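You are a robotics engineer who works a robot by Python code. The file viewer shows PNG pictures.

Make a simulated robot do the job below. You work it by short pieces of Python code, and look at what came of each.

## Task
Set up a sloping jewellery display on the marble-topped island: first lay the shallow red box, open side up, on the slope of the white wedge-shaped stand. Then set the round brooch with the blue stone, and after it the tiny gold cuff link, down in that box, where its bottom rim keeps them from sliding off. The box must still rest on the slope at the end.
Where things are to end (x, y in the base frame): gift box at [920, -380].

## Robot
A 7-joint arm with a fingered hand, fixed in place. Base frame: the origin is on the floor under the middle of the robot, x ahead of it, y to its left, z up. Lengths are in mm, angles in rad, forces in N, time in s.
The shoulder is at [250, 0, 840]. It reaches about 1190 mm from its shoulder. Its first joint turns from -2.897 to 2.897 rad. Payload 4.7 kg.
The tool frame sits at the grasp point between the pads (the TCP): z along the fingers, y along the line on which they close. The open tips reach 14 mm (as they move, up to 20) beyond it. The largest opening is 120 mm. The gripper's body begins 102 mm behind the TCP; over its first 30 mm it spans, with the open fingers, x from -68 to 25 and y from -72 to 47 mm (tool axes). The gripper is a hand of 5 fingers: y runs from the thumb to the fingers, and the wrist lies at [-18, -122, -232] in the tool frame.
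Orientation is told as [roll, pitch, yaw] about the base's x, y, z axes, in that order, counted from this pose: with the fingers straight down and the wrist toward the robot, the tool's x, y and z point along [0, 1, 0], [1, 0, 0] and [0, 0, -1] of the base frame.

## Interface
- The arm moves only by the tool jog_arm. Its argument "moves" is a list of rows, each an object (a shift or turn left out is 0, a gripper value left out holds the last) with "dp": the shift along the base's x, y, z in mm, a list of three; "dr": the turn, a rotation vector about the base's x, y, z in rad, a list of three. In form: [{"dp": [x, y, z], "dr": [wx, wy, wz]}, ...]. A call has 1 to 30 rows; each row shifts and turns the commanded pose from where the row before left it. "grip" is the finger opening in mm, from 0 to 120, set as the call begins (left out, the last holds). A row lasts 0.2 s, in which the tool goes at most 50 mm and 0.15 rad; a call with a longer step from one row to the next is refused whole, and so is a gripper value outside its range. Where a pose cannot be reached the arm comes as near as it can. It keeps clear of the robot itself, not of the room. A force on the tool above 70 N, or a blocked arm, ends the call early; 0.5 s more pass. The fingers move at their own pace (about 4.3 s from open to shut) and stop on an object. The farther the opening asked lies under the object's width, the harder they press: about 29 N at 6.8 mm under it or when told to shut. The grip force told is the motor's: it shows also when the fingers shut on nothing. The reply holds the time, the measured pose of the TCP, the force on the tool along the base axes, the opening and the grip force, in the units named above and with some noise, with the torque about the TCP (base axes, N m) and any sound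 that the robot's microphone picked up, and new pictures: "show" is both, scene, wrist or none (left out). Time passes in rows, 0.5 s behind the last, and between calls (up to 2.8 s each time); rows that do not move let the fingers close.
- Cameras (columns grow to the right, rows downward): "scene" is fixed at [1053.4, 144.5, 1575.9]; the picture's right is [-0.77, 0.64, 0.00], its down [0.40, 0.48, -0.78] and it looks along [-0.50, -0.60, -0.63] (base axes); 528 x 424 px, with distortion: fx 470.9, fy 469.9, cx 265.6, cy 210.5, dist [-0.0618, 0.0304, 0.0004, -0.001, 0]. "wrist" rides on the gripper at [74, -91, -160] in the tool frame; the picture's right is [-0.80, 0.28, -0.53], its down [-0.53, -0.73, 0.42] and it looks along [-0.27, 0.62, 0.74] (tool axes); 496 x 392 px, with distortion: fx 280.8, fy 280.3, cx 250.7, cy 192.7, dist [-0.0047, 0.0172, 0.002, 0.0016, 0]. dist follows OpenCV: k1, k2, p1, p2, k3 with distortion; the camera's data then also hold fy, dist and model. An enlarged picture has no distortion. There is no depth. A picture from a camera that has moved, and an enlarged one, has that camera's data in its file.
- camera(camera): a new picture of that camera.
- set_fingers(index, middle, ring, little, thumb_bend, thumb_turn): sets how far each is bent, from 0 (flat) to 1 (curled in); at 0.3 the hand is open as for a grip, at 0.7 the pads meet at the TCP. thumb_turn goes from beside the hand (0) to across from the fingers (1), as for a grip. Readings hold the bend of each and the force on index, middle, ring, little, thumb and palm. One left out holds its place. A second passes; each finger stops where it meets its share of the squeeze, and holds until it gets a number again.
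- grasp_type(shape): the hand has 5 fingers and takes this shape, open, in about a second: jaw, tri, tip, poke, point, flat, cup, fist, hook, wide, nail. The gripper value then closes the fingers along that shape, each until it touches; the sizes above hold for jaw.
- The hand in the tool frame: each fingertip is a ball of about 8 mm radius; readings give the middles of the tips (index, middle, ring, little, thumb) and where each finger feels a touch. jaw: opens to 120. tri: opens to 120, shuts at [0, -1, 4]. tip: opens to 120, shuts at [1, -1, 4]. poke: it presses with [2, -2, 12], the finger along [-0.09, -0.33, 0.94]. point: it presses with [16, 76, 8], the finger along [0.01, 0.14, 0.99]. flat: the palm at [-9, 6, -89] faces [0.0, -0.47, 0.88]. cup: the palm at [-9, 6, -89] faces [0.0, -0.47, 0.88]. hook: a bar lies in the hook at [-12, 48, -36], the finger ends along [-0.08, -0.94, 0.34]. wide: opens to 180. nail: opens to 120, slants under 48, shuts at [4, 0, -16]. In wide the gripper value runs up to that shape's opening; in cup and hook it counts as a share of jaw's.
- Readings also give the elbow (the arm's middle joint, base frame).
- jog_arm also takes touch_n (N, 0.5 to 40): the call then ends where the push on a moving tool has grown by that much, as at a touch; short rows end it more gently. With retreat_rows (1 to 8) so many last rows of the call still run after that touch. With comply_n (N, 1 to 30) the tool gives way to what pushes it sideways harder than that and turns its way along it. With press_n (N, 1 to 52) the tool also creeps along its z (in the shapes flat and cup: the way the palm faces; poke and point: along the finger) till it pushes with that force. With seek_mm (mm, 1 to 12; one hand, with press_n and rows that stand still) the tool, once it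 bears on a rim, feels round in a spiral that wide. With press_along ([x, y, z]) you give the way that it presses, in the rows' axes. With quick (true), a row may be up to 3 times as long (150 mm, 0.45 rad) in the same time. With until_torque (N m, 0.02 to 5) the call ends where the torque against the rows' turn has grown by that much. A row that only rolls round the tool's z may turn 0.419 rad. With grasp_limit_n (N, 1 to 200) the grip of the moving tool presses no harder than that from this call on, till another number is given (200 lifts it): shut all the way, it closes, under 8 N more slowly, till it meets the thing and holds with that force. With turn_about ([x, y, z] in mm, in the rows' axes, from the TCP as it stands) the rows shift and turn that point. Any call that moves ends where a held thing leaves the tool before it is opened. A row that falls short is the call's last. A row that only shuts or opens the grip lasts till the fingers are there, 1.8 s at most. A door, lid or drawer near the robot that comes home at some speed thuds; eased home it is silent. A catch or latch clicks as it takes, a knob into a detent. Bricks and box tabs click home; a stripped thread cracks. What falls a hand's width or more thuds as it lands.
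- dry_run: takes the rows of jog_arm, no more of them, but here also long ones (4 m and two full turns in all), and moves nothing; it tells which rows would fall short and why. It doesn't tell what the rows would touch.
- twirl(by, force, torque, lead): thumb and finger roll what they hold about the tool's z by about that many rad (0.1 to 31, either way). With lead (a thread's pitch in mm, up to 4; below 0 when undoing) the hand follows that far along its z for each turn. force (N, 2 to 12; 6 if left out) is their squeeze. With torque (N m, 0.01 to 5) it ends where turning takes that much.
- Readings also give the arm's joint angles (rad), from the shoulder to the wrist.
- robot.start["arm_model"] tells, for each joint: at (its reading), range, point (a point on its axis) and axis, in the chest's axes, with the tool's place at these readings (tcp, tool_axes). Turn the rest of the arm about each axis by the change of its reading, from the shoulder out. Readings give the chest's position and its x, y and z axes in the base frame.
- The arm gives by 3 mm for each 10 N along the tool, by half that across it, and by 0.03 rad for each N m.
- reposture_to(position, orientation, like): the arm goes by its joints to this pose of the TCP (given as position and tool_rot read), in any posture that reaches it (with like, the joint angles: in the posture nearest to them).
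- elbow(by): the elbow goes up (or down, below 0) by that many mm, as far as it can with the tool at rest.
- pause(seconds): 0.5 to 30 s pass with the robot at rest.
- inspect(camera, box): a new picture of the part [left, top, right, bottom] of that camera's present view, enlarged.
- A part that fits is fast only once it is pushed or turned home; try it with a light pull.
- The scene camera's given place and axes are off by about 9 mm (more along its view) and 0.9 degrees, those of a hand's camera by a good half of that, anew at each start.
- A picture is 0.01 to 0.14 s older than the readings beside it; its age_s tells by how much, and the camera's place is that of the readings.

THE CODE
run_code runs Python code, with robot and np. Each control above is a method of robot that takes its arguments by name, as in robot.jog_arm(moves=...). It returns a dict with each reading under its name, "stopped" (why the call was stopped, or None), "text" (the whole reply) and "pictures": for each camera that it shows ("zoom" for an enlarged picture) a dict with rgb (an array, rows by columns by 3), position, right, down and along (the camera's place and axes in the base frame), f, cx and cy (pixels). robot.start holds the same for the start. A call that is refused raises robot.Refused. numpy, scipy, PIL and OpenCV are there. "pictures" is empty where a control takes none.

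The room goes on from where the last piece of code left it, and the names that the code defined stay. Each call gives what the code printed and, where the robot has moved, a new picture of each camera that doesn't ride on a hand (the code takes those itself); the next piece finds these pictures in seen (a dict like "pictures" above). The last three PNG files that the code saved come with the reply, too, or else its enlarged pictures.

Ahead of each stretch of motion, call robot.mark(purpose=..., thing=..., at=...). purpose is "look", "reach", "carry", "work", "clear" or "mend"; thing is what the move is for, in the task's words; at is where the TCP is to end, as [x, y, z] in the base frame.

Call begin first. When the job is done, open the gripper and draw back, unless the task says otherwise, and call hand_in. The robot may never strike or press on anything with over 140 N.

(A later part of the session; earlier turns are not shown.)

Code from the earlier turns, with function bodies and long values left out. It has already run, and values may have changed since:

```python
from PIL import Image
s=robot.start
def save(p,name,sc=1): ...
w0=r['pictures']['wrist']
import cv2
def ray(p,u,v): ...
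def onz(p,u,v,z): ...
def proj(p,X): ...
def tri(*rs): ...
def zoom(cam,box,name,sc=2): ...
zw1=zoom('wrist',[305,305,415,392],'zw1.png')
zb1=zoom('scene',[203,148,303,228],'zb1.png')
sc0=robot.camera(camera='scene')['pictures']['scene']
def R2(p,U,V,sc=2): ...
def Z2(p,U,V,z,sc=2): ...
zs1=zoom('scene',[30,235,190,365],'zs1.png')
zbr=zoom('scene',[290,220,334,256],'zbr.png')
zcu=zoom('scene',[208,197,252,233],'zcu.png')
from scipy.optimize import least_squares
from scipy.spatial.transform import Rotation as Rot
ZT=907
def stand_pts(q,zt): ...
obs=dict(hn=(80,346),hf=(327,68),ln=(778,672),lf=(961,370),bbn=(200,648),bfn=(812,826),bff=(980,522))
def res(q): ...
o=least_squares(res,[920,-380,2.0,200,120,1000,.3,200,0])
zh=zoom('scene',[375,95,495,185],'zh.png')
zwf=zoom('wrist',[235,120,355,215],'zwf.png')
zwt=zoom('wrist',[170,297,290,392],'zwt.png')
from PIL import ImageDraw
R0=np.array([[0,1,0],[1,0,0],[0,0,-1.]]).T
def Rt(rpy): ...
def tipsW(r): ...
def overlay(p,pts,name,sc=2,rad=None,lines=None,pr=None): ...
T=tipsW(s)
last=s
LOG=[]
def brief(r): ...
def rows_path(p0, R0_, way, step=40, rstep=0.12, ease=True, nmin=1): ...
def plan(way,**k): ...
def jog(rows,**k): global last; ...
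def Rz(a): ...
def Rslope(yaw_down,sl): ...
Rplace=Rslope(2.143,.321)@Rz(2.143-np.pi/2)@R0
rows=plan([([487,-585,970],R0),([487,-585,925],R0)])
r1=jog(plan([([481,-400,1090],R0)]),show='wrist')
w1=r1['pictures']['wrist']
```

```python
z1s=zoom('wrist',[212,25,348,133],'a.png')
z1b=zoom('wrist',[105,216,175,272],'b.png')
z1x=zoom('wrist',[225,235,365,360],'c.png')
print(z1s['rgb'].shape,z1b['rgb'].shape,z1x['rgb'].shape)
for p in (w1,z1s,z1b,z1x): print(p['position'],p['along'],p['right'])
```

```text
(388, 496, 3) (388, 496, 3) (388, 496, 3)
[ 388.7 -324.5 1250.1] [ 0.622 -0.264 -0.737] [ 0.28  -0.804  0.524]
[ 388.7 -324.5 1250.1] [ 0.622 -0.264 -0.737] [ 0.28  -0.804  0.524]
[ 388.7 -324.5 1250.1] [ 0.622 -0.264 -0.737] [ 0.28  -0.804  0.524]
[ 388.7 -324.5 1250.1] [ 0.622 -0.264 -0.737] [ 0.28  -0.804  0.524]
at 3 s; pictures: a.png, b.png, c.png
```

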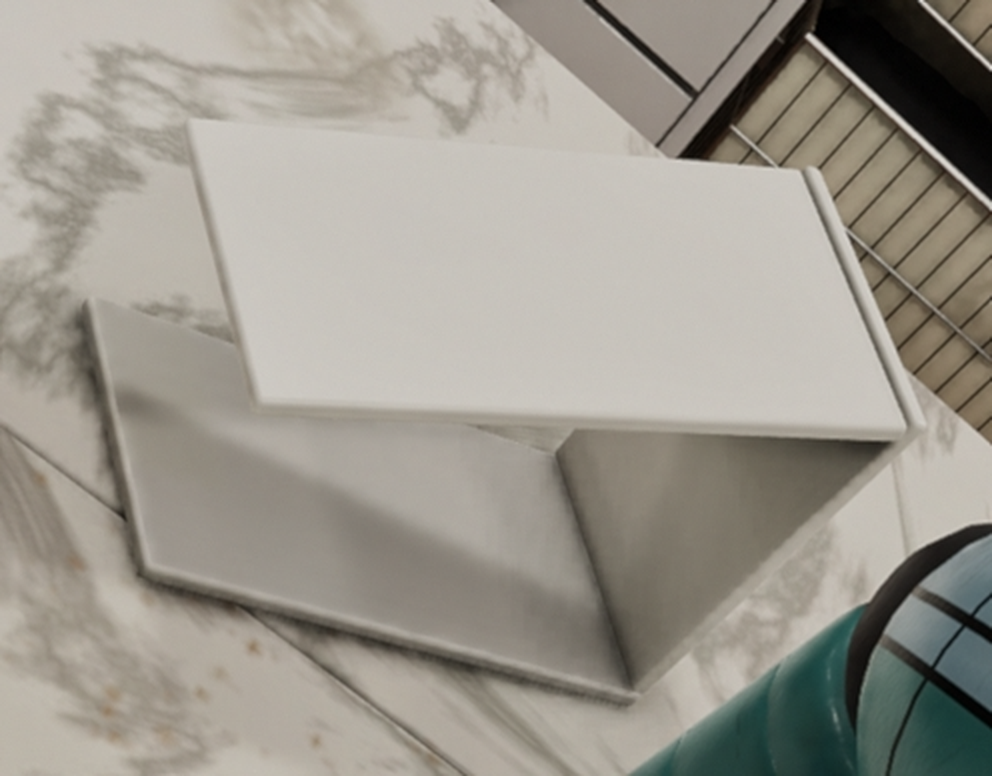

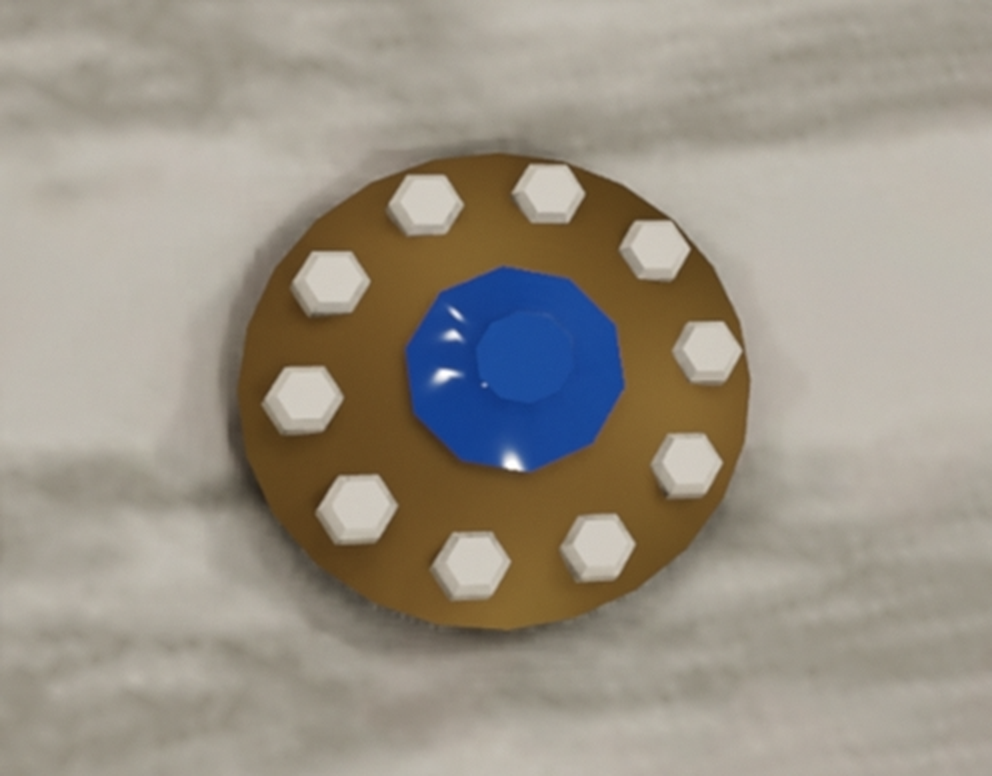

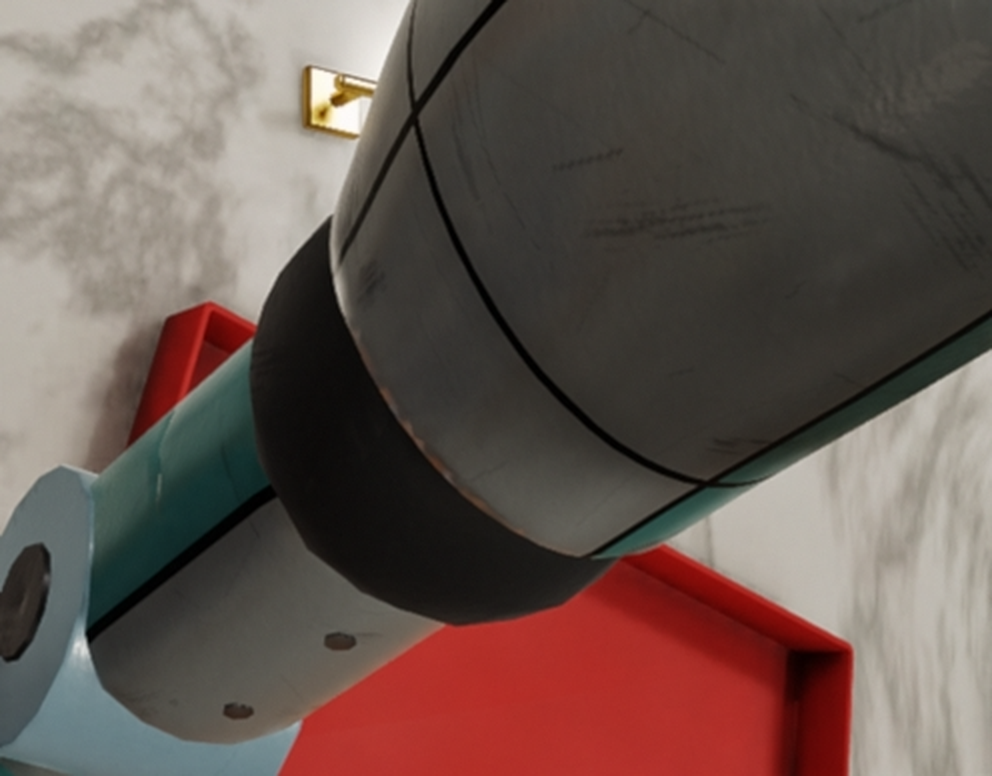

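```python
zh1=zoom('scene',[250,95,350,175],'a.png')
overlay(zh1,tipsW(r1),'a.png',rad=8);print([proj(zh1,X)*2+.5 for X in tipsW(r1)])
```

```text
[array([398.695, 770.973]), array([316.265, 729.628]), array([241.681, 659.807]), array([188.452, 515.508]), array([895.847, 493.36 ])]
at 3 s; pictures: a.png
```

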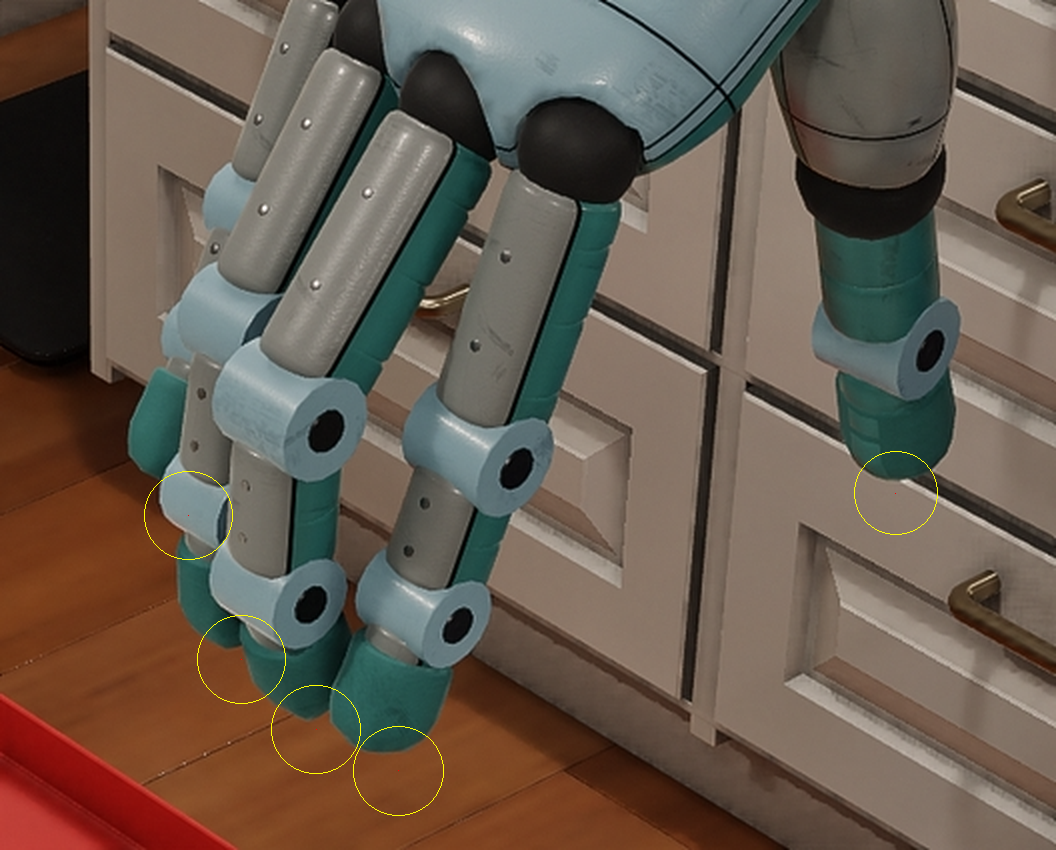

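```python
# views: name -> (cam type, pose id); poses: id -> (pos,R)
POSE={0:(np.array(s['position']),Rt(s['tool_rot'])),1:(np.array(r1['position']),Rt(r1['tool_rot']))}
def camR(p):
    M=np.array([p['right'],p['down'],p['along']],float).T
    u,_,vt=np.linalg.svd(M);return u@vt
def isScene(p): return np.linalg.norm(np.array(p['position'])-[1053.4,144.5,1575.9])<1
def nxy(p,U,V,sc=2):
    u=(U+.5)/sc-.5;v=(V+.5)/sc-.5;f=p['f'];fy=p.get('fy',f)
    if 'dist' in p:
        K=np.array([[f,0,p['cx']],[0,fy,p['cy']],[0,0,1]])
        return cv2.undistortPoints(np.array([[[u,v]]],float),K,np.array(p['dist'],float))[0,0]
    return np.array([(u-p['cx'])/f,(v-p['cy'])/fy])
OBS=[]
def add(name,p,U,V,pose=None,sig=2.0,sc=2):
    OBS.append(dict(n=name,sc=isScene(p),pose=pose,o=np.array(p['position'],float),R=camR(p),xy=nxy(p,U,V,sc),sig=np.hypot(sig/sc/p['f'],0.0003)))
for n,l in {'T_idip':[(zh,514,575,0),(zh1,457,624,1),(zwf,258,330,0)],'T_ipip':[(zh,611,401,0),(zh1,517,468,1),(zwf,404,213,0)],
 'T_tip':[(zh,921,277,0),(zh1,930,350,1),(zwt,404,286,0)],'T_mdip':[(zh,343,552,0),(zh1,310,604,1)],'T_mpip':[(zh,402,358,0),(zh1,325,431,1)],
 'boxA':[(zb1,614,586,None),(zw1,225,444,0),(z1x,209,302,1)],'boxAb':[(zb1,614,652,None),(zw1,166,446,0),(z1x,166,318,1)],
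 'boxB':[(zb1,79,203,None),(zw1,828,745,0),(z1x,852,645,1)],'cuffbase':[(zcu,535,443,None),(zw1,281,171,0),(z1x,337,99,1)],
 'cuffbar':[(zcu,532,341,None),(zw1,321,166,0)],'stone':[(zbr,526,374,None),(z1b,525,357,1)],
 'hn':[(zs1,80,346,None),(z1s,800,170,1)],'hf':[(zs1,327,68,None),(z1s,907,428,1)],'ln':[(zs1,778,672,None),(z1s,191,120,1)],'lf':[(zs1,961,370,None),(z1s,257,403,1)],
 'bfn':[(zs1,812,818,None),(z1s,88,299,1)],'bff':[(zs1,979,513,None),(z1s,144,567,1)],'P_corner':[(sc0,806,542,None),(w0,293,682,0)],
 'P_seam':[(sc0,468,797,None),(w1,298,77,1)]}.items():
    for p,U,V,k in l: add(n,p,U,V,k)
EXTRA=[]
def bundle(verbose=True):
    global CAL,PT,ZTAB,PD
    names=sorted({o['n'] for o in OBS});pid=sorted(POSE)
    X0=[]
    for n in names:
        rs=[]
        for o in OBS:
            if o['n']!=n: continue
            d=o['R']@np.r_[o['xy'],1];d/=np.linalg.norm(d);oo=o['o']
            if n.startswith('T_'): P,R=POSE[o['pose']];oo=R.T@(oo-P);d=R.T@d
            rs.append((oo,d))
        X0.append(tri(*rs)[0])
    ix={n:i for i,n in enumerate(names)};npz=len(pid)
    I=np.array([ix[o['n']] for o in OBS]);SC=np.array([o['sc'] for o in OBS]);TT=np.array([o['n'].startswith('T_') for o in OBS])
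    K=np.array([pid.index(o['pose']) if o['pose'] is not None else 0 for o in OBS])
    O=np.array([o['o'] for o in OBS]);RR=np.array([o['R'] for o in OBS]);XY=np.array([o['xy'] for o in OBS]);SG=np.array([o['sig'] for o in OBS])
    PP=np.array([POSE[k][0] for k in pid])[K];PR=np.array([POSE[k][1] for k in pid])[K]
    PL=np.array([n.startswith('P_') for n in names])
    def f(q,split=False):
        cs,cw,zt=q[:6],q[6:12],q[12];pd=q[13:13+6*npz].reshape(-1,6);X=q[13+6*npz:].reshape(-1,3)
        W=X[I].copy();W[TT]=PP[TT]+np.einsum('nij,nj->ni',PR[TT],W[TT])
        C=np.einsum('nji,nj->ni',RR,W-O)
        D=np.where(SC[:,None],cs,cw+pd[K])
        C=Rot.from_rotvec(-D[:,3:]/1000).apply(C-D[:,:3])
        e=(C[:,:2]/C[:,2:]-XY)/SG[:,None]
        if split: return e
        e=e/np.sqrt(np.sqrt(1+(e**2).sum(1,keepdims=True)/4))
        ex=[g({n:X[ix[n]] for n in names},zt) for g in EXTRA]
        return np.concatenate([e.ravel(),cs/[5,5,8,9,9,9],cw/[3,3,4.5,5,5,5],(pd/[.5,.5,.5,1.2,1.2,1.2]).ravel(),(X[PL,2]-zt)/.3,np.ravel(ex)])
    q0=np.r_[np.zeros(12),905,np.zeros(6*npz),np.ravel(X0)]
    o=least_squares(f,q0);q=o.x
    cov=np.linalg.inv(o.jac.T@o.jac);sd=np.sqrt(np.diag(cov))
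    CAL=dict(scene=q[:6],wrist=q[6:12]);ZTAB=q[12];PD={k:q[13+6*i:19+6*i] for i,k in enumerate(pid)}
    X=q[13+6*npz:].reshape(-1,3);SD=sd[13+6*npz:].reshape(-1,3);PT={n:X[ix[n]] for n in names}
    e=f(q,True)
    print('cost',o.cost,'n',len(OBS),CAL,sd[:12],'ZT',ZTAB,sd[12]);print(PD)
    if verbose:
        for n in names:
            if not n.startswith('P_a'): print(n,PT[n],SD[ix[n]].round(1),np.linalg.norm(e[I==ix[n]],axis=1).round(1))
    return e
def cal(p,pose=None):
    D=CAL['scene'] if isScene(p) else CAL['wrist']+(PD[pose] if pose in PD else 0)
    R=camR(p);R2_=R@Rot.from_rotvec(D[3:]/1000).as_matrix()
    q=dict(p);q['position']=np.array(p['position'])+R@D[:3];q['right'],q['down'],q['along']=R2_.T;return q
e=bundle()
```

```text
cost 10.478152190184794 n 45 {'scene': array([ 3.353,  4.841, -0.578, -2.809,  1.146, -4.028]), 'wrist': array([ 2.085,  0.204, -0.971,  4.48 , -0.313, -0.215])} [3.717 3.474 3.432 2.541 3.612 3.116 2.672 2.823 3.721 2.946 2.712 2.853] ZT 905.9096294858523 3.7706965942065818
{0: array([ 0.162, -0.18 ,  0.059,  0.896,  0.352,  0.378]), 1: array([-0.104,  0.185, -0.071, -0.638, -0.37 , -0.39 ])}
P_corner [ 435.542 -161.955  905.891] [3.8 3.3 3.8] [1.4 0.8]
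P_seam [ 851.211 -162.537  905.929] [3.7 3.3 3.8] [0.2 0.3]
T_idip [ 20.326  60.988 -21.522] [2.8 3.2 3.2] [0.5 0.5 0.5]
T_ipip [ 22.831  50.875 -50.128] [2.8 3.2 3.2] [0.2 0.4 0.1]
T_mdip [ -0.812  76.6   -21.904] [3.  3.6 3.4] [0. 0.]
T_mpip [  0.605  75.459 -56.724] [3.  3.5 3.4] [0.3 0.3]
T_tip [ 15.367 -62.073 -29.726] [2.8 3.3 3.4] [0.7 0.7 0.3]
bff [ 832.283 -344.789  913.625] [3.4 3.1 3.6] [1.9 1.5]
bfn [ 914.359 -291.998  913.442] [3.4 3.1 3.7] [0.2 0.2]
boxA [ 531.579 -484.468  926.958] [3.5 3.  3.5] [0.3 0.2 0.4]
boxAb [ 531.422 -484.583  909.085] [3.6 3.  3.5] [0.4 0.5 0.8]
boxB [ 535.071 -676.44   926.491] [3.6 3.4 3.6] [0.4 0.3 0.1]
cuffbar [ 599.418 -508.417  923.629] [3.5 3.1 3.5] [0.1 0.1]
cuffbase [ 599.662 -508.583  911.455] [3.5 3.  3.5] [0.1 1.  1.3]
hf [ 925.468 -490.189 1030.999] [3.2 3.3 3.6] [0.4 0.4]
hn [1008.61  -436.497 1030.8  ] [3.2 3.4 3.7] [0.8 0.9]
lf [ 831.419 -343.603  973.252] [3.3 3.1 3.5] [0.5 0.4]
ln [ 913.939 -291.142  974.361] [3.3 3.1 3.6] [0.7 0.8]
stone [ 515.237 -340.079  920.396] [3.5 2.9 3.4] [0.7 0.3]
at 3 s; pictures: none, as the robot has not moved
```

```python
for n,l in {'T_fi':[(zh,408,663,0),(zh1,385,705,1),(zwf,245,428,0)],'T_fm':[(zh,302,628,0),(zh1,303,672,1),(zwf,397,537,0)],'T_ft':[(zh,839,368,0),(zh1,895,435,1),(zwt,350,540,0)]}.items():
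    for p,U,V,k in l: add(n,p,U,V,k,sig=25 if p is zwt else 7)
FT=np.array(s['fingertips'])
EXTRA=[lambda X,zt:np.concatenate([(X['T_fi']-FT[0])/1.5,(X['T_fm']-FT[1])/1.5,(X['T_ft']-FT[4])/2.5])]
e=bundle()
cb=cal(zb1);zt_=PT['boxA'][2]
BX=np.array([Z2(cb,U,V,zt_) for U,V in[(614,586),(79,203),(391,64),(936,421)]]);print(BX,BX.mean(0))
```

```text
cost 14.639015803387341 n 54 {'scene': array([ 1.991,  7.554,  5.414, -3.112,  0.722, -3.809]), 'wrist': array([ 1.364,  4.469,  4.138,  3.945, -0.232, -0.148])} [3.044 2.431 2.012 2.391 3.324 2.981 1.181 1.171 1.44  2.879 2.631 2.805] ZT 899.8055429780824 2.2417841557817817
{0: array([ 0.138, -0.119,  0.149,  0.973,  0.333,  0.354]), 1: array([-0.1  ,  0.243, -0.098, -0.745, -0.346, -0.363])}
P_corner [ 435.207 -165.156  899.787] [2.  1.9 2.2] [1.4 0.8]
P_seam [ 850.742 -165.874  899.824] [2.2 1.9 2.2] [0.2 0.3]
T_fi [ 7.645 67.969  3.182] [1.  1.1 1.1] [0.5 0.4 0.4]
T_fm [-12.872  69.176   5.153] [1.  1.1 1.1] [0.8 0.2 0.5]
T_ft [ -0.312 -70.486   2.609] [1.3 1.4 1.4] [0.3 0.2 0.7]
T_idip [ 17.217  60.624 -15.553] [1.  1.1 1.1] [0.5 0.5 0.5]
T_ipip [ 19.732  50.514 -44.148] [1.  1.1 1.1] [0.2 0.3 0.1]
T_mdip [ -3.919  76.226 -15.941] [1.6 1.9 1.6] [0. 0.]
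T_mpip [ -2.501  75.066 -50.745] [1.6 1.9 1.5] [0.3 0.3]
T_tip [ 12.278 -62.306 -23.733] [1.1 1.2 1.2] [0.7 0.7 0.3]
bff [ 831.828 -348.112  907.539] [1.5 1.7 1.9] [1.9 1.4]
bfn [ 913.892 -295.357  907.309] [1.6 1.7 2.1] [0.2 0.2]
boxA [ 531.191 -487.717  920.86 ] [1.4 1.4 1.5] [0.3 0.2 0.4]
boxAb [ 531.031 -487.845  902.972] [1.4 1.5 1.6] [0.4 0.6 0.8]
boxB [ 534.644 -679.835  920.327] [1.6 2.  1.7] [0.4 0.3 0.1]
cuffbar [ 599.01  -511.695  917.52 ] [1.4 1.5 1.6] [0.1 0.1]
cuffbase [ 599.263 -511.857  905.353] [1.4 1.5 1.6] [0.1 1.  1.3]
hf [ 924.978 -493.531 1024.907] [1.4 2.  2. ] [0.5 0.5]
hn [1008.125 -439.901 1024.671] [1.4 2.2 2.2] [0.7 0.8]
lf [ 830.935 -346.911  967.187] [1.4 1.6 1.8] [0.5 0.4]
ln [ 913.439 -294.496  968.248] [1.6 1.7 2. ] [0.7 0.8]
stone [ 514.892 -343.271  914.358] [1.4 1.2 1.4] [0.6 0.3]
[[ 531.171 -487.91   920.86 ]
 [ 535.239 -678.738  920.86 ]
 [ 442.542 -680.258  920.86 ]
 [ 439.434 -487.935  920.86 ]] [ 487.097 -583.71   920.86 ]
at 3 s; pictures: none, as the robot has not moved
```

```python
Rg=Rz(0.018)@R0
robot.mark(purpose='reach',thing='shallow red box',at=[487,-580,920])
r2=jog(plan([([486,-555,1000],Rg),([487,-580,948],Rg)]),grip=110,show='wrist');w2=r2['pictures']['wrist'];save(w2,'a.png',2)
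POSE[2]=(np.array(r2['position']),Rt(r2['tool_rot']))
zh2=zoom('scene',[200,130,300,210],'b.png');overlay(cal(zh2),tipsW(r2),'b.png',rad=8)
```

```text
{'stopped': None, 'time_s': 4.6, 'position': [488.3, -579.0, 948.8], 'tool_rot': [-0.004, -0.001, 0.019], 'ft_force': [0.2, -0.5, 0.0], 'ft_torque': [0.02, -0.01, -0.04], 'grip_width': 109.6, 'gripper_force': 0.1, 'finger forces': [0.0, 0.0, 0.0, 0.0, 0.0, 0.0], 'fingertips': [[6.5, 62.8, 5.5], [-13.5, 64.1, 4.6], [-33.3, 64.5, 0.1], [-51.3, 62.5, -19.6], [-0.3, -64.7, 3.8]], 'joint angles': [1.381, 0.138, 0.354, 1.398, 0.684, 1.213, -1.635]}
{"joints allow a turn about the tool's z of": [4.014, -1.571]}
at 5 s; pictures: scene, a.png, b.png
```

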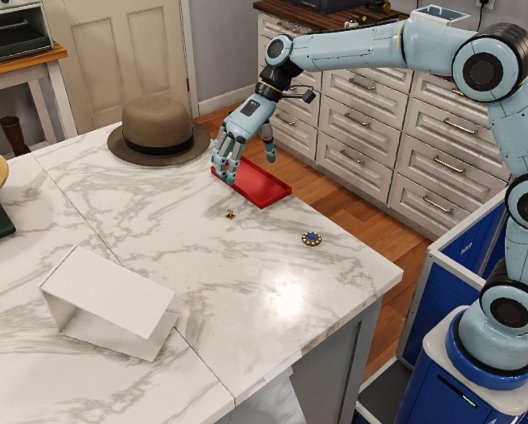

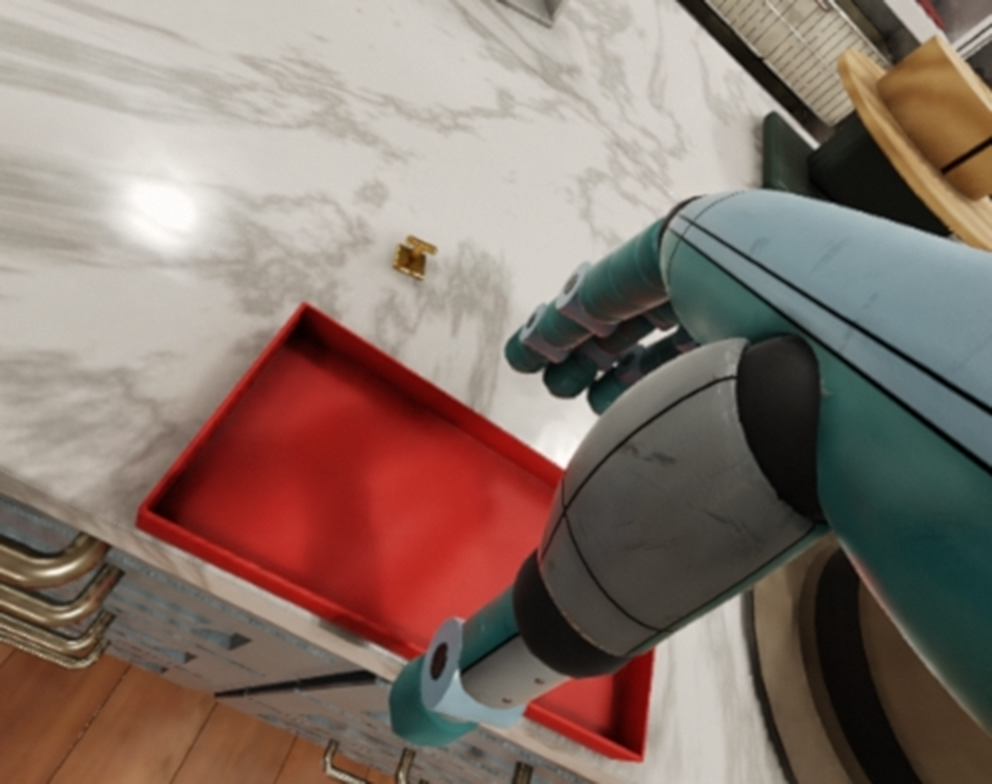

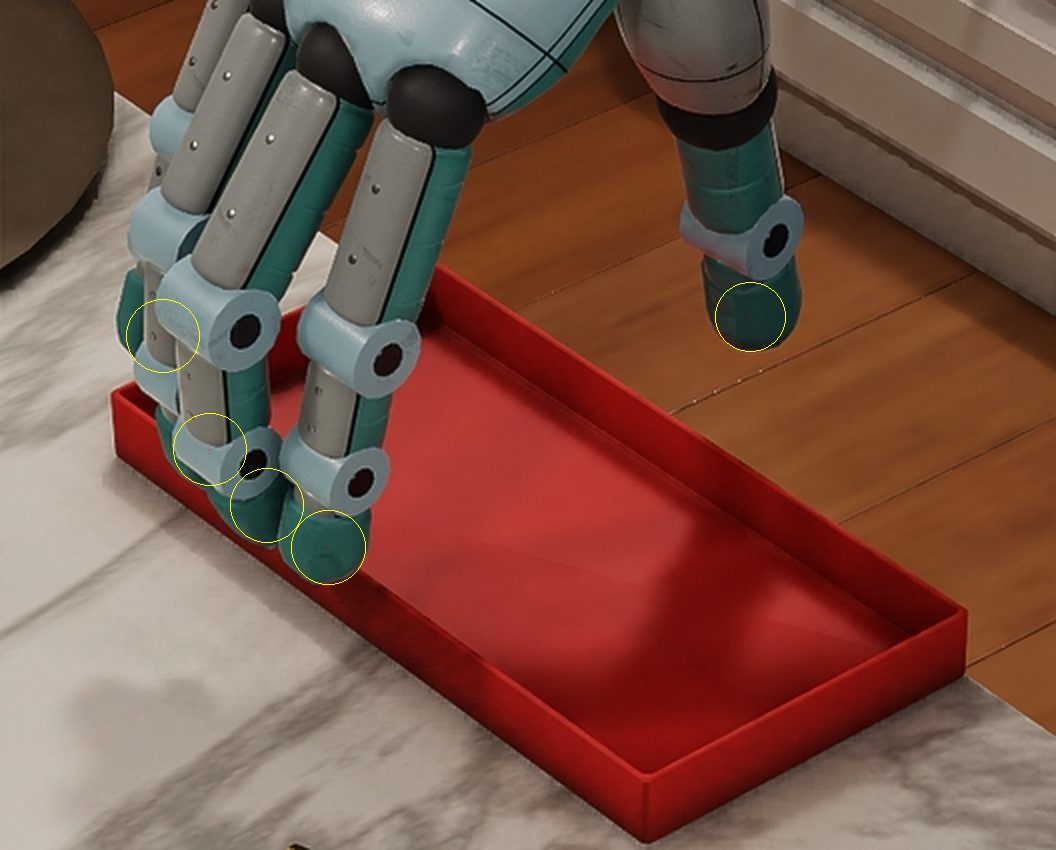

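```python
z2c=zoom('wrist',[177,105,237,153],'a.png')
z2a=zoom('wrist',[40,140,210,275],'b.png')
z2b=zoom('wrist',[260,322,348,392],'c.png')
```

```text
at 5 s; pictures: a.png, b.png, c.png
```

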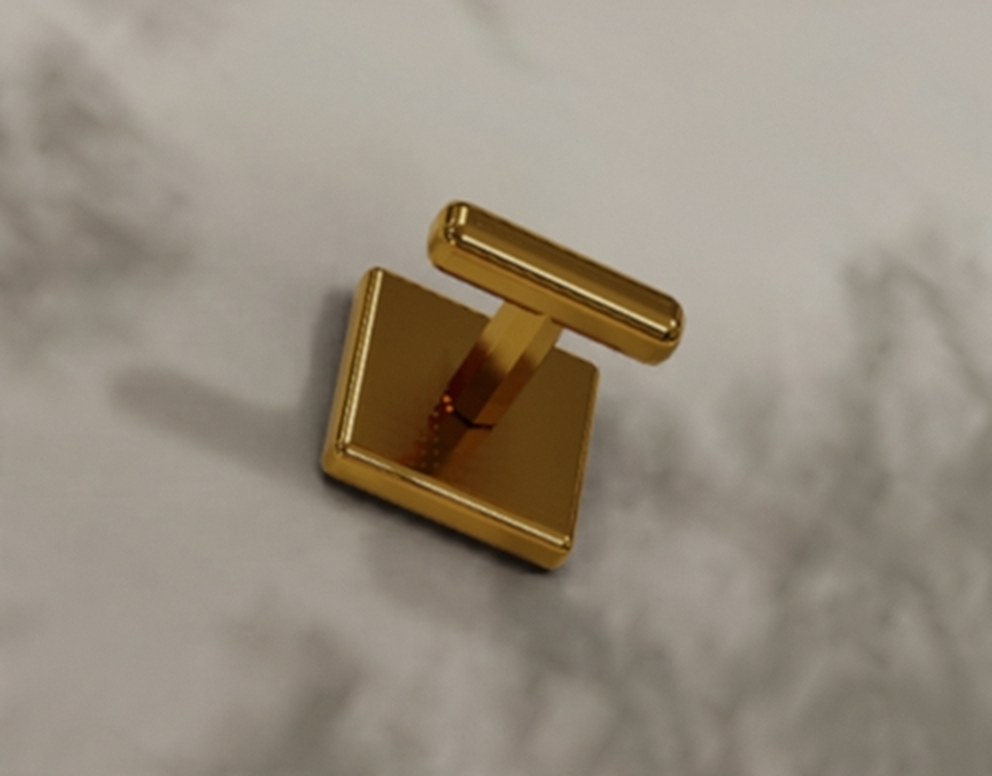

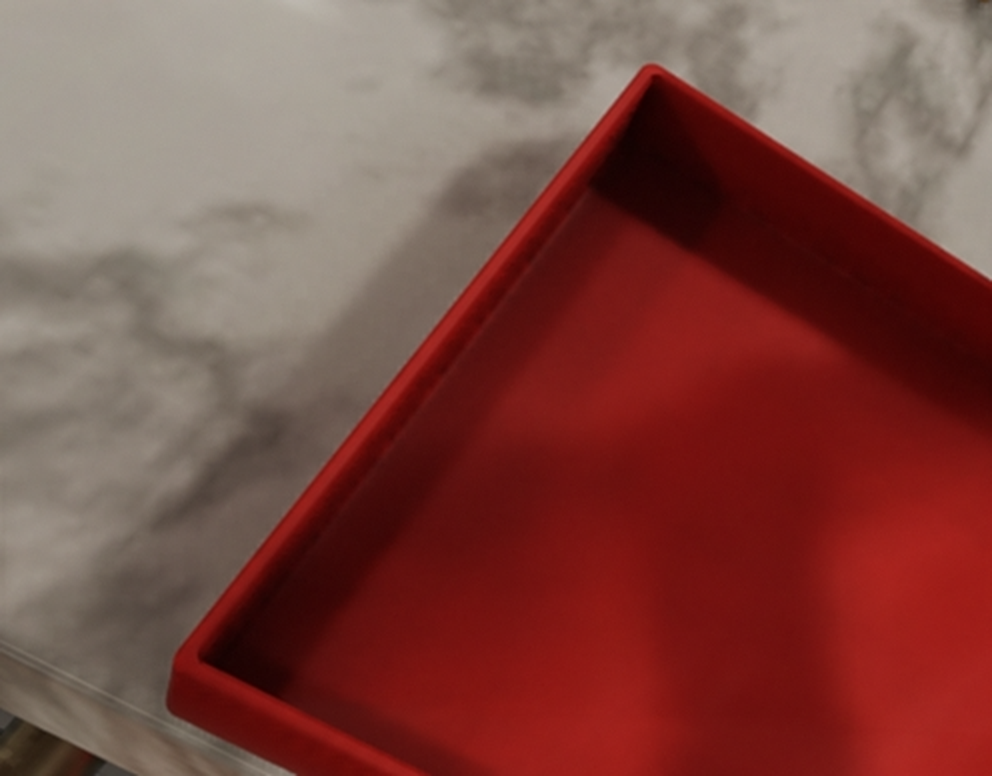

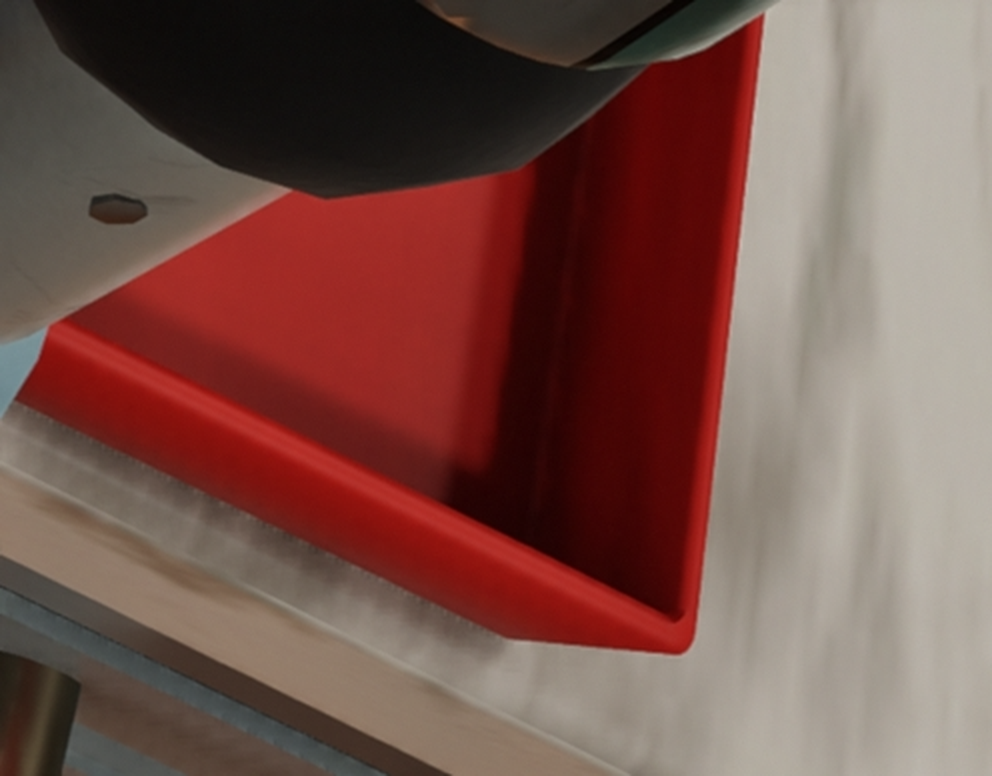

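```python
add('cuffbase',z2c,474,405,2,sig=5);add('cuffbar',z2c,556,282,2,sig=5)
add('boxA',z2a,651,63,2);add('boxD',z2a,177,658,2,sig=3);add('boxD',zb1,936,421);add('boxC',z2b,691,651,2,sig=4);add('boxC',zb1,391,64)
add('boxDb',z2a,166,710,2,sig=3);add('boxDb',zb1,934,483)
e=bundle()
c=cal(z2c,2);print([Z2(c,U,V,PT['cuffbase'][2]) for U,V in[(372,264),(334,450),(572,556),(601,368)]]);print([Z2(c,U,V,PT['cuffbar'][2]) for U,V in[(436,226),(680,338)]])
print(np.mean([PT['box'+k] for k in 'ABCD'],0))
```

```text
cost 15.900691429021771 n 63 {'scene': array([ 2.205,  7.217,  5.202, -3.481,  0.283, -3.221]), 'wrist': array([ 1.31 ,  4.224,  3.835,  2.291, -0.263,  0.532])} [2.678 2.39  1.887 2.343 2.843 2.934 1.162 1.15  1.326 2.438 2.604 2.61 ] ZT 898.9588994774639 2.097035611046526
{0: array([ 0.185, -0.208,  0.181,  1.196,  0.357,  0.296]), 1: array([ 0.052,  0.498, -0.087, -1.254, -0.057, -0.433]), 2: array([-0.201, -0.172, -0.046,  0.19 , -0.315,  0.167])}
P_corner [ 434.829 -165.289  898.941] [1.9 1.9 2.1] [1.5 0.8]
P_seam [ 850.764 -166.536  898.976] [2.2 1.8 2.1] [0.2 0.4]
T_fi [ 7.63  68.003  3.185] [1.  1.1 1.1] [0.5 0.4 0.4]
T_fm [-12.91   69.195   5.163] [1.  1.1 1.1] [0.9 0.3 0.5]
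T_ft [ -0.335 -70.513   2.729] [1.3 1.4 1.4] [0.3 0.2 0.7]
T_idip [ 17.225  60.686 -15.572] [1.  1.1 1.1] [0.4 0.6 0.5]
T_ipip [ 19.759  50.599 -44.202] [1.  1.1 1.1] [0.2 0.4 0.1]
T_mdip [ -3.746  76.514 -16.147] [1.6 1.9 1.6] [0. 0.]
T_mpip [ -2.327  75.322 -50.934] [1.5 1.9 1.5] [0.2 0.3]
T_tip [ 12.302 -62.329 -23.608] [1.1 1.1 1.2] [0.6 0.5 0.2]
bff [ 831.764 -349.03   906.691] [1.5 1.5 1.7] [1.8 1.4]
bfn [ 913.945 -296.315  906.347] [1.6 1.6 1.8] [0.3 0.3]
boxA [ 530.62  -488.668  919.832] [1.2 1.2 1.2] [0.5 0.5 0.3 0.5]
boxAb [ 530.531 -488.785  902.051] [1.3 1.3 1.4] [0.4 0.6 0.9]
boxB [ 533.955 -681.493  919.278] [1.3 1.6 1.5] [0.6 0.3 0.2]
boxC [ 440.488 -683.593  918.499] [1.4 1.6 1.5] [0.1 0.2]
boxD [ 438.359 -489.631  919.314] [1.3 1.2 1.4] [0.1 0.3]
boxDb [ 437.569 -489.981  901.613] [1.3 1.2 1.4] [0.  0.1]
cuffbar [ 598.662 -512.725  916.743] [1.2 1.2 1.2] [0.1 0.4 0.3]
cuffbase [ 598.865 -512.912  904.452] [1.2 1.2 1.2] [0.1 1.1 1.3 0. ]
hf [ 924.94  -494.789 1024.195] [1.3 1.7 1.8] [0.6 0.5]
hn [1008.242 -441.239 1023.847] [1.4 1.8 2. ] [0.6 0.7]
lf [ 830.836 -347.786  966.489] [1.4 1.4 1.6] [0.4 0.4]
ln [ 913.445 -295.432  967.431] [1.5 1.6 1.8] [0.8 0.9]
stone [ 514.544 -343.697  913.667] [1.3 1.2 1.2] [0.2 0.1]
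[array([ 603.658, -503.197,  904.452]), array([ 588.814, -507.711,  904.452]), array([ 593.201, -522.732,  904.452]), array([ 608.219, -518.045,  904.452])]
[array([ 596.544, -505.367,  916.743]), array([ 601.252, -520.556,  916.743])]
[ 485.856 -585.846  919.23 ]
at 5 s; pictures: none, as the robot has not moved
```

```python
robot.mark(purpose='reach',thing='shallow red box',at=[486,-582,918])
r=jog(plan([([486,-582,918],Rg)],step=12),touch_n=5)
r3=jog([dict(dp=[0,0,0])]*4,grip=80,grasp_limit_n=10,show='wrist');save(r3['pictures']['wrist'],'a.png',2);print(r3['text'])
zh3=zoom('scene',[200,135,300,215],'b.png')
```

```text
{'stopped': None, 'time_s': 6.5, 'position': [486.3, -583.1, 917.7], 'tool_rot': [-0.004, -0.001, 0.019], 'ft_force': [-0.2, -0.7, 0.2], 'ft_torque': [0.01, -0.01, -0.02], 'grip_width': 109.6, 'gripper_force': 0.1, 'finger forces': [0.1, 0.0, 0.0, 0.0, 0.0, 0.0], 'fingertips': [[6.5, 62.8, 5.5], [-13.5, 64.1, 4.6], [-33.3, 64.5, 0.1], [-51.3, 62.5, -19.6], [-0.3, -64.7, 3.8]], 'joint angles': [1.386, 0.147, 0.384, 1.419, 0.7, 1.169, -1.681]}
{"joints allow a turn about the tool's z of": [1.047, -1.745]}
{'stopped': None, 'time_s': 8.3, 'position': [486.4, -582.9, 917.5], 'tool_rot': [0.01, 0.003, 0.019], 'ft_force': [-0.7, 0.5, 0.9], 'ft_torque': [0.04, 0.0, 0.02], 'grip_width': 89.4, 'gripper_force': 9.9, 'finger forces': [4.4, 2.0, 2.1, 0.0, 8.4, 0.1], 'fingertips': [[6.5, 52.7, 4.6], [-13.7, 52.9, 5.2], [-33.1, 53.3, -0.4], [-49.8, 46.7, -13.4], [0.1, -54.3, 3.9]], 'joint angles': [1.386, 0.154, 0.38, 1.412, 0.698, 1.182, -1.672]}
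{'mean force': [-0.14, -0.05, 0.25], 'touch': [[7.9, 46.9, 5.4], [-11.6, 46.0, 4.4], [-33.3, 46.6, -0.2], None, [0.5, -46.2, 3.6]], "joints allow a turn about the tool's z of": [1.047, -1.745]}
time_s: 8.3
position: [486.4, -582.9, 917.5]
tool_rot: [0.01, 0.003, 0.019]
ft_force: [-0.7, 0.5, 0.9]
mean force: [-0.14, -0.05, 0.25]
ft_torque: [0.04, 0.0, 0.02]
grip_width: 89.4
gripper_force: 9.9
shape: jaw
bend: [0.4, 0.4, 0.41, 0.45, 0.41, 0.99]
finger forces: [4.4, 2.0, 2.1, 0.0, 8.4, 0.1]
fingertips: [[6.5, 52.7, 4.6], [-13.7, 52.9, 5.2], [-33.1, 53.3, -0.4], [-49.8, 46.7, -13.4], [0.1, -54.3, 3.9]]
touch: [[7.9, 46.9, 5.4], [-11.6, 46.0, 4.4], [-33.3, 46.6, -0.2], -, [0.5, -46.2, 3.6]]
joint angles: [1.386, 0.154, 0.38, 1.412, 0.698, 1.182, -1.672]
elbow: [286.2, -194.7, 1267.9]
joints allow a turn about the tool's z of: [1.047, -1.745]
chest position: [250.5, 0.2, 840.1]
chest axes: [[1.0, 0.0, -0.0001], [0.0, 1.0, 0.0001], [0.0001, -0.0001, 1.0]]
at 8 s; pictures: scene, a.png, b.png
```

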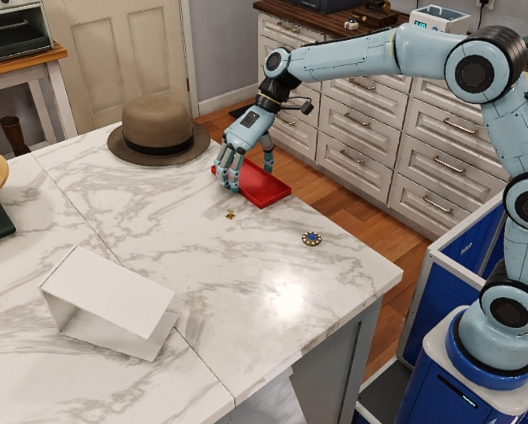

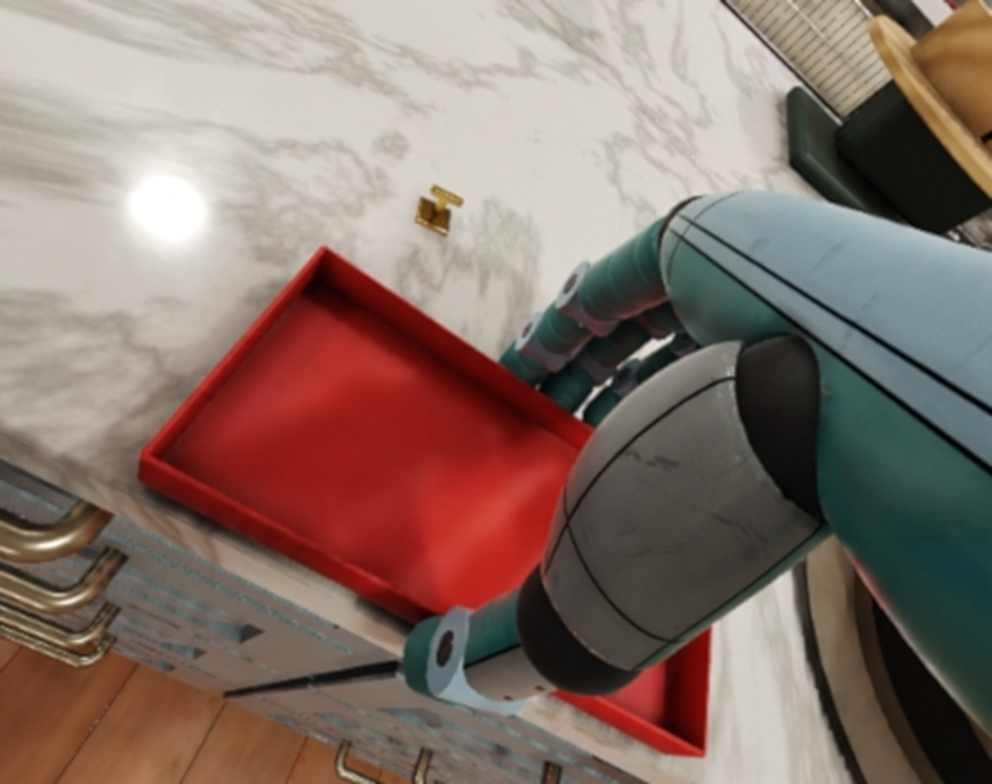

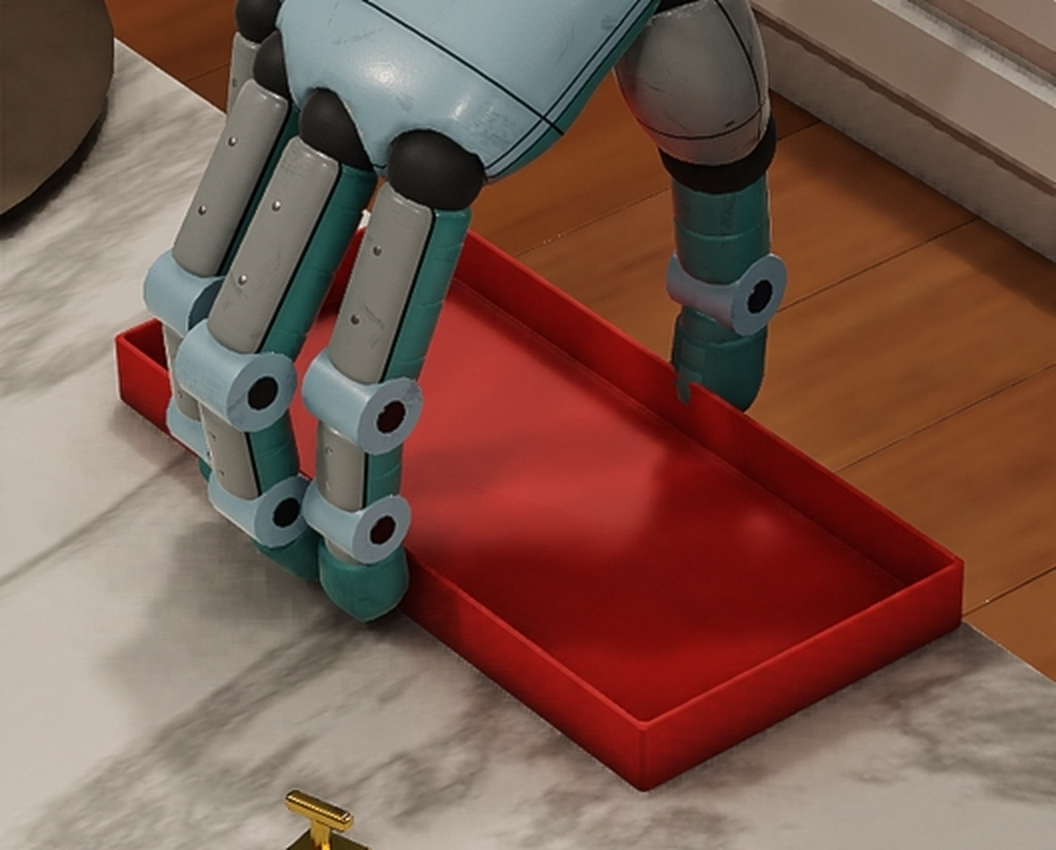

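```python
def slope_frame():
    C=np.mean([PT[k] for k in('hf','hn','lf','ln')],0)
    d=(PT['lf']+PT['ln']-PT['hf']-PT['hn'])/2;L=np.linalg.norm(d);d/=L
    y=np.array([d[1],-d[0],0]);y/=np.linalg.norm(y)
    return C,np.array([d,y,np.cross(d,y)]).T,L
SCn,SR,SL=slope_frame();print(SCn,SR,SL)
nrm=-SR[:,2]
Pplace=SCn+SR[:,0]*(8+3)+nrm*16;print(Pplace)
robot.mark(purpose='carry',thing='shallow red box',at=Pplace.round().tolist())
from scipy.spatial.transform import Slerp
def mixR(A,B,t): return Slerp([0,1],Rot.from_matrix([A,B]))(t).as_matrix()
p0=np.array(last['position'])
rows=plan([(p0+[2,0,45],Rg),([620,-522,1055],mixR(Rg,SR,.3)),([830,-420,1085],mixR(Rg,SR,.85)),(Pplace+nrm*28,SR)],step=36)
print(len(rows),robot.dry_run(moves=rows)['text'])
r4=jog(rows,show='wrist');w4=r4['pictures']['wrist'];save(w4,'a.png',2)
zs4=zoom('scene',[15,215,205,367],'b.png')
```

```text
[ 919.366 -394.811  995.49 ] [[-0.515  0.84   0.169]
 [ 0.799  0.542 -0.262]
 [-0.311  0.    -0.95 ]] 183.3340489699558
[ 910.999 -381.842 1007.272]
18 every row is in reach
fingertips at the last pose, as now bent (base frame): [[947.0, -342.0, 1027.0], [957.0, -358.0, 1034.0], [966.0, -372.0, 1045.0], [967.0, -386.0, 1063.0], [860.0, -404.0, 1030.0]]
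{'stopped': 'stopped in row 7: the held thing left the tool; the commanded pose is now the measured one', 'time_s': 10.1, 'position': [599.4, -530.1, 1048.8], 'tool_rot': [-0.087, -0.017, 0.155], 'ft_force': [0.4, -0.5, -1.2], 'ft_torque': [0.0, 0.03, 0.01], 'grip_width': 79.1, 'gripper_force': 0.1, 'finger forces': [0.0, 0.0, 0.0, 0.1, 0.0, 0.0], 'fingertips': [[7.2, 47.1, 5.4], [-13.0, 48.1, 5.0], [-33.7, 49.3, 0.0], [-50.3, 51.2, -15.6], [-0.7, -48.7, 3.5]], 'joint angles': [1.182, 0.108, 0.278, 1.312, 0.656, 1.258, -1.515]}
{"joints allow a turn about the tool's z of": [3.491, -1.222], 'stopped in row 7': 'the held thing left the tool; the commanded pose is now the measured one'}
at 10 s; pictures: scene, a.png, b.png
```

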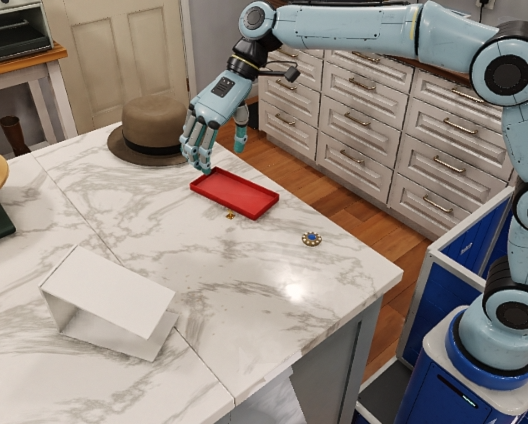

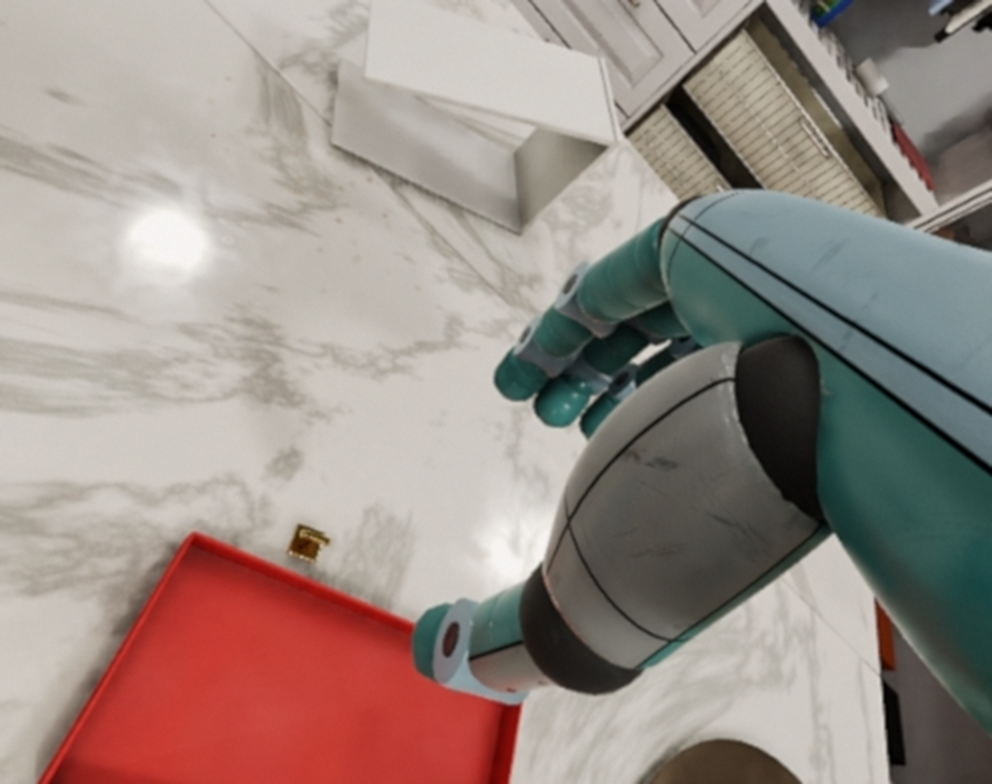

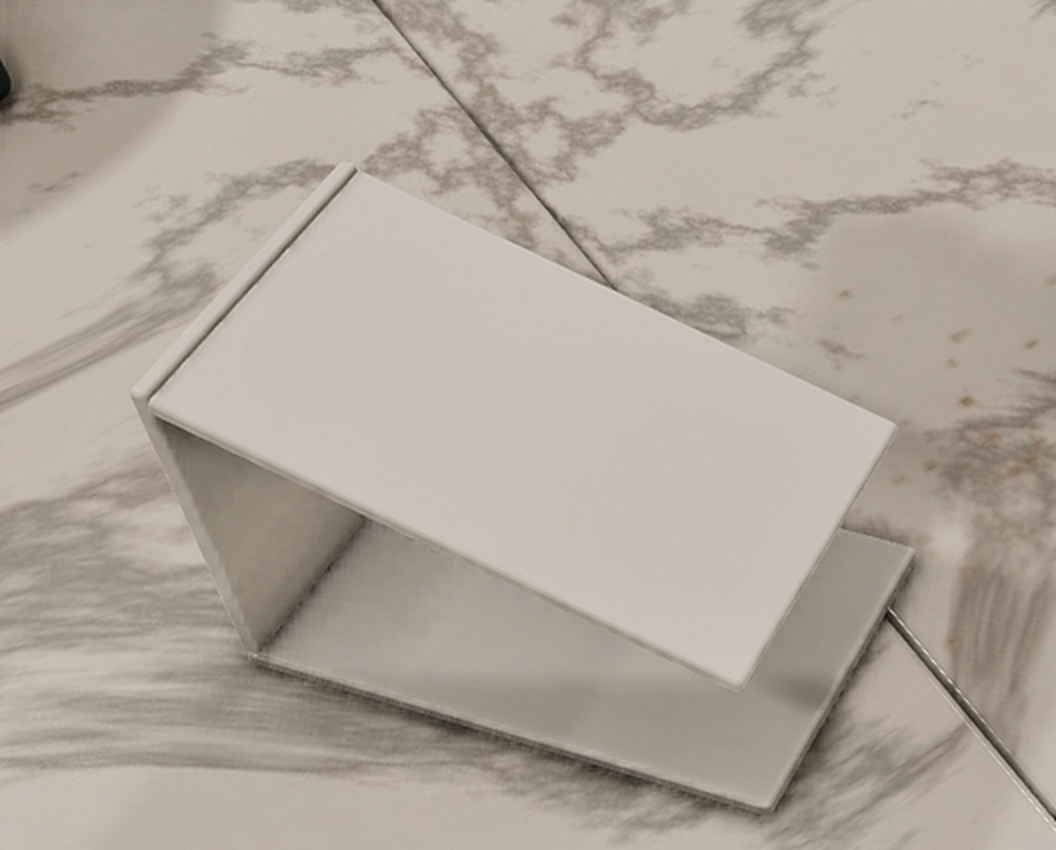

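```python
print(r4['text'])
POSE[4]=(np.array(r4['position']),Rt(r4['tool_rot']))
zb4=zoom('scene',[182,150,288,235],'a.png')
z4a=zoom('wrist',[70,230,190,325],'b.png')
z4s=zoom('wrist',[155,0,325,134],'c.png')
```

```text
time_s: 10.1
position: [599.4, -530.1, 1048.8]
tool_rot: [-0.087, -0.017, 0.155]
ft_force: [0.4, -0.5, -1.2]
ft_torque: [0.0, 0.03, 0.01]
grip_width: 79.1
gripper_force: 0.1
shape: jaw
bend: [0.44, 0.44, 0.43, 0.43, 0.44, 0.99]
finger forces: [0.0, 0.0, 0.0, 0.1, 0.0, 0.0]
fingertips: [[7.2, 47.1, 5.4], [-13.0, 48.1, 5.0], [-33.7, 49.3, 0.0], [-50.3, 51.2, -15.6], [-0.7, -48.7, 3.5]]
joint angles: [1.182, 0.108, 0.278, 1.312, 0.656, 1.258, -1.515]
elbow: [308.9, -145.8, 1291.2]
joints allow a turn about the tool's z of: [3.491, -1.222]
chest position: [250.4, 0.1, 840.1]
chest axes: [[1.0, -0.0002, -0.0001], [0.0002, 1.0, 0.0001], [0.0001, -0.0001, 1.0]]
stopped in row 7: the held thing left the tool; the commanded pose is now the measured one
at 10 s; pictures: a.png, b.png, c.png
```

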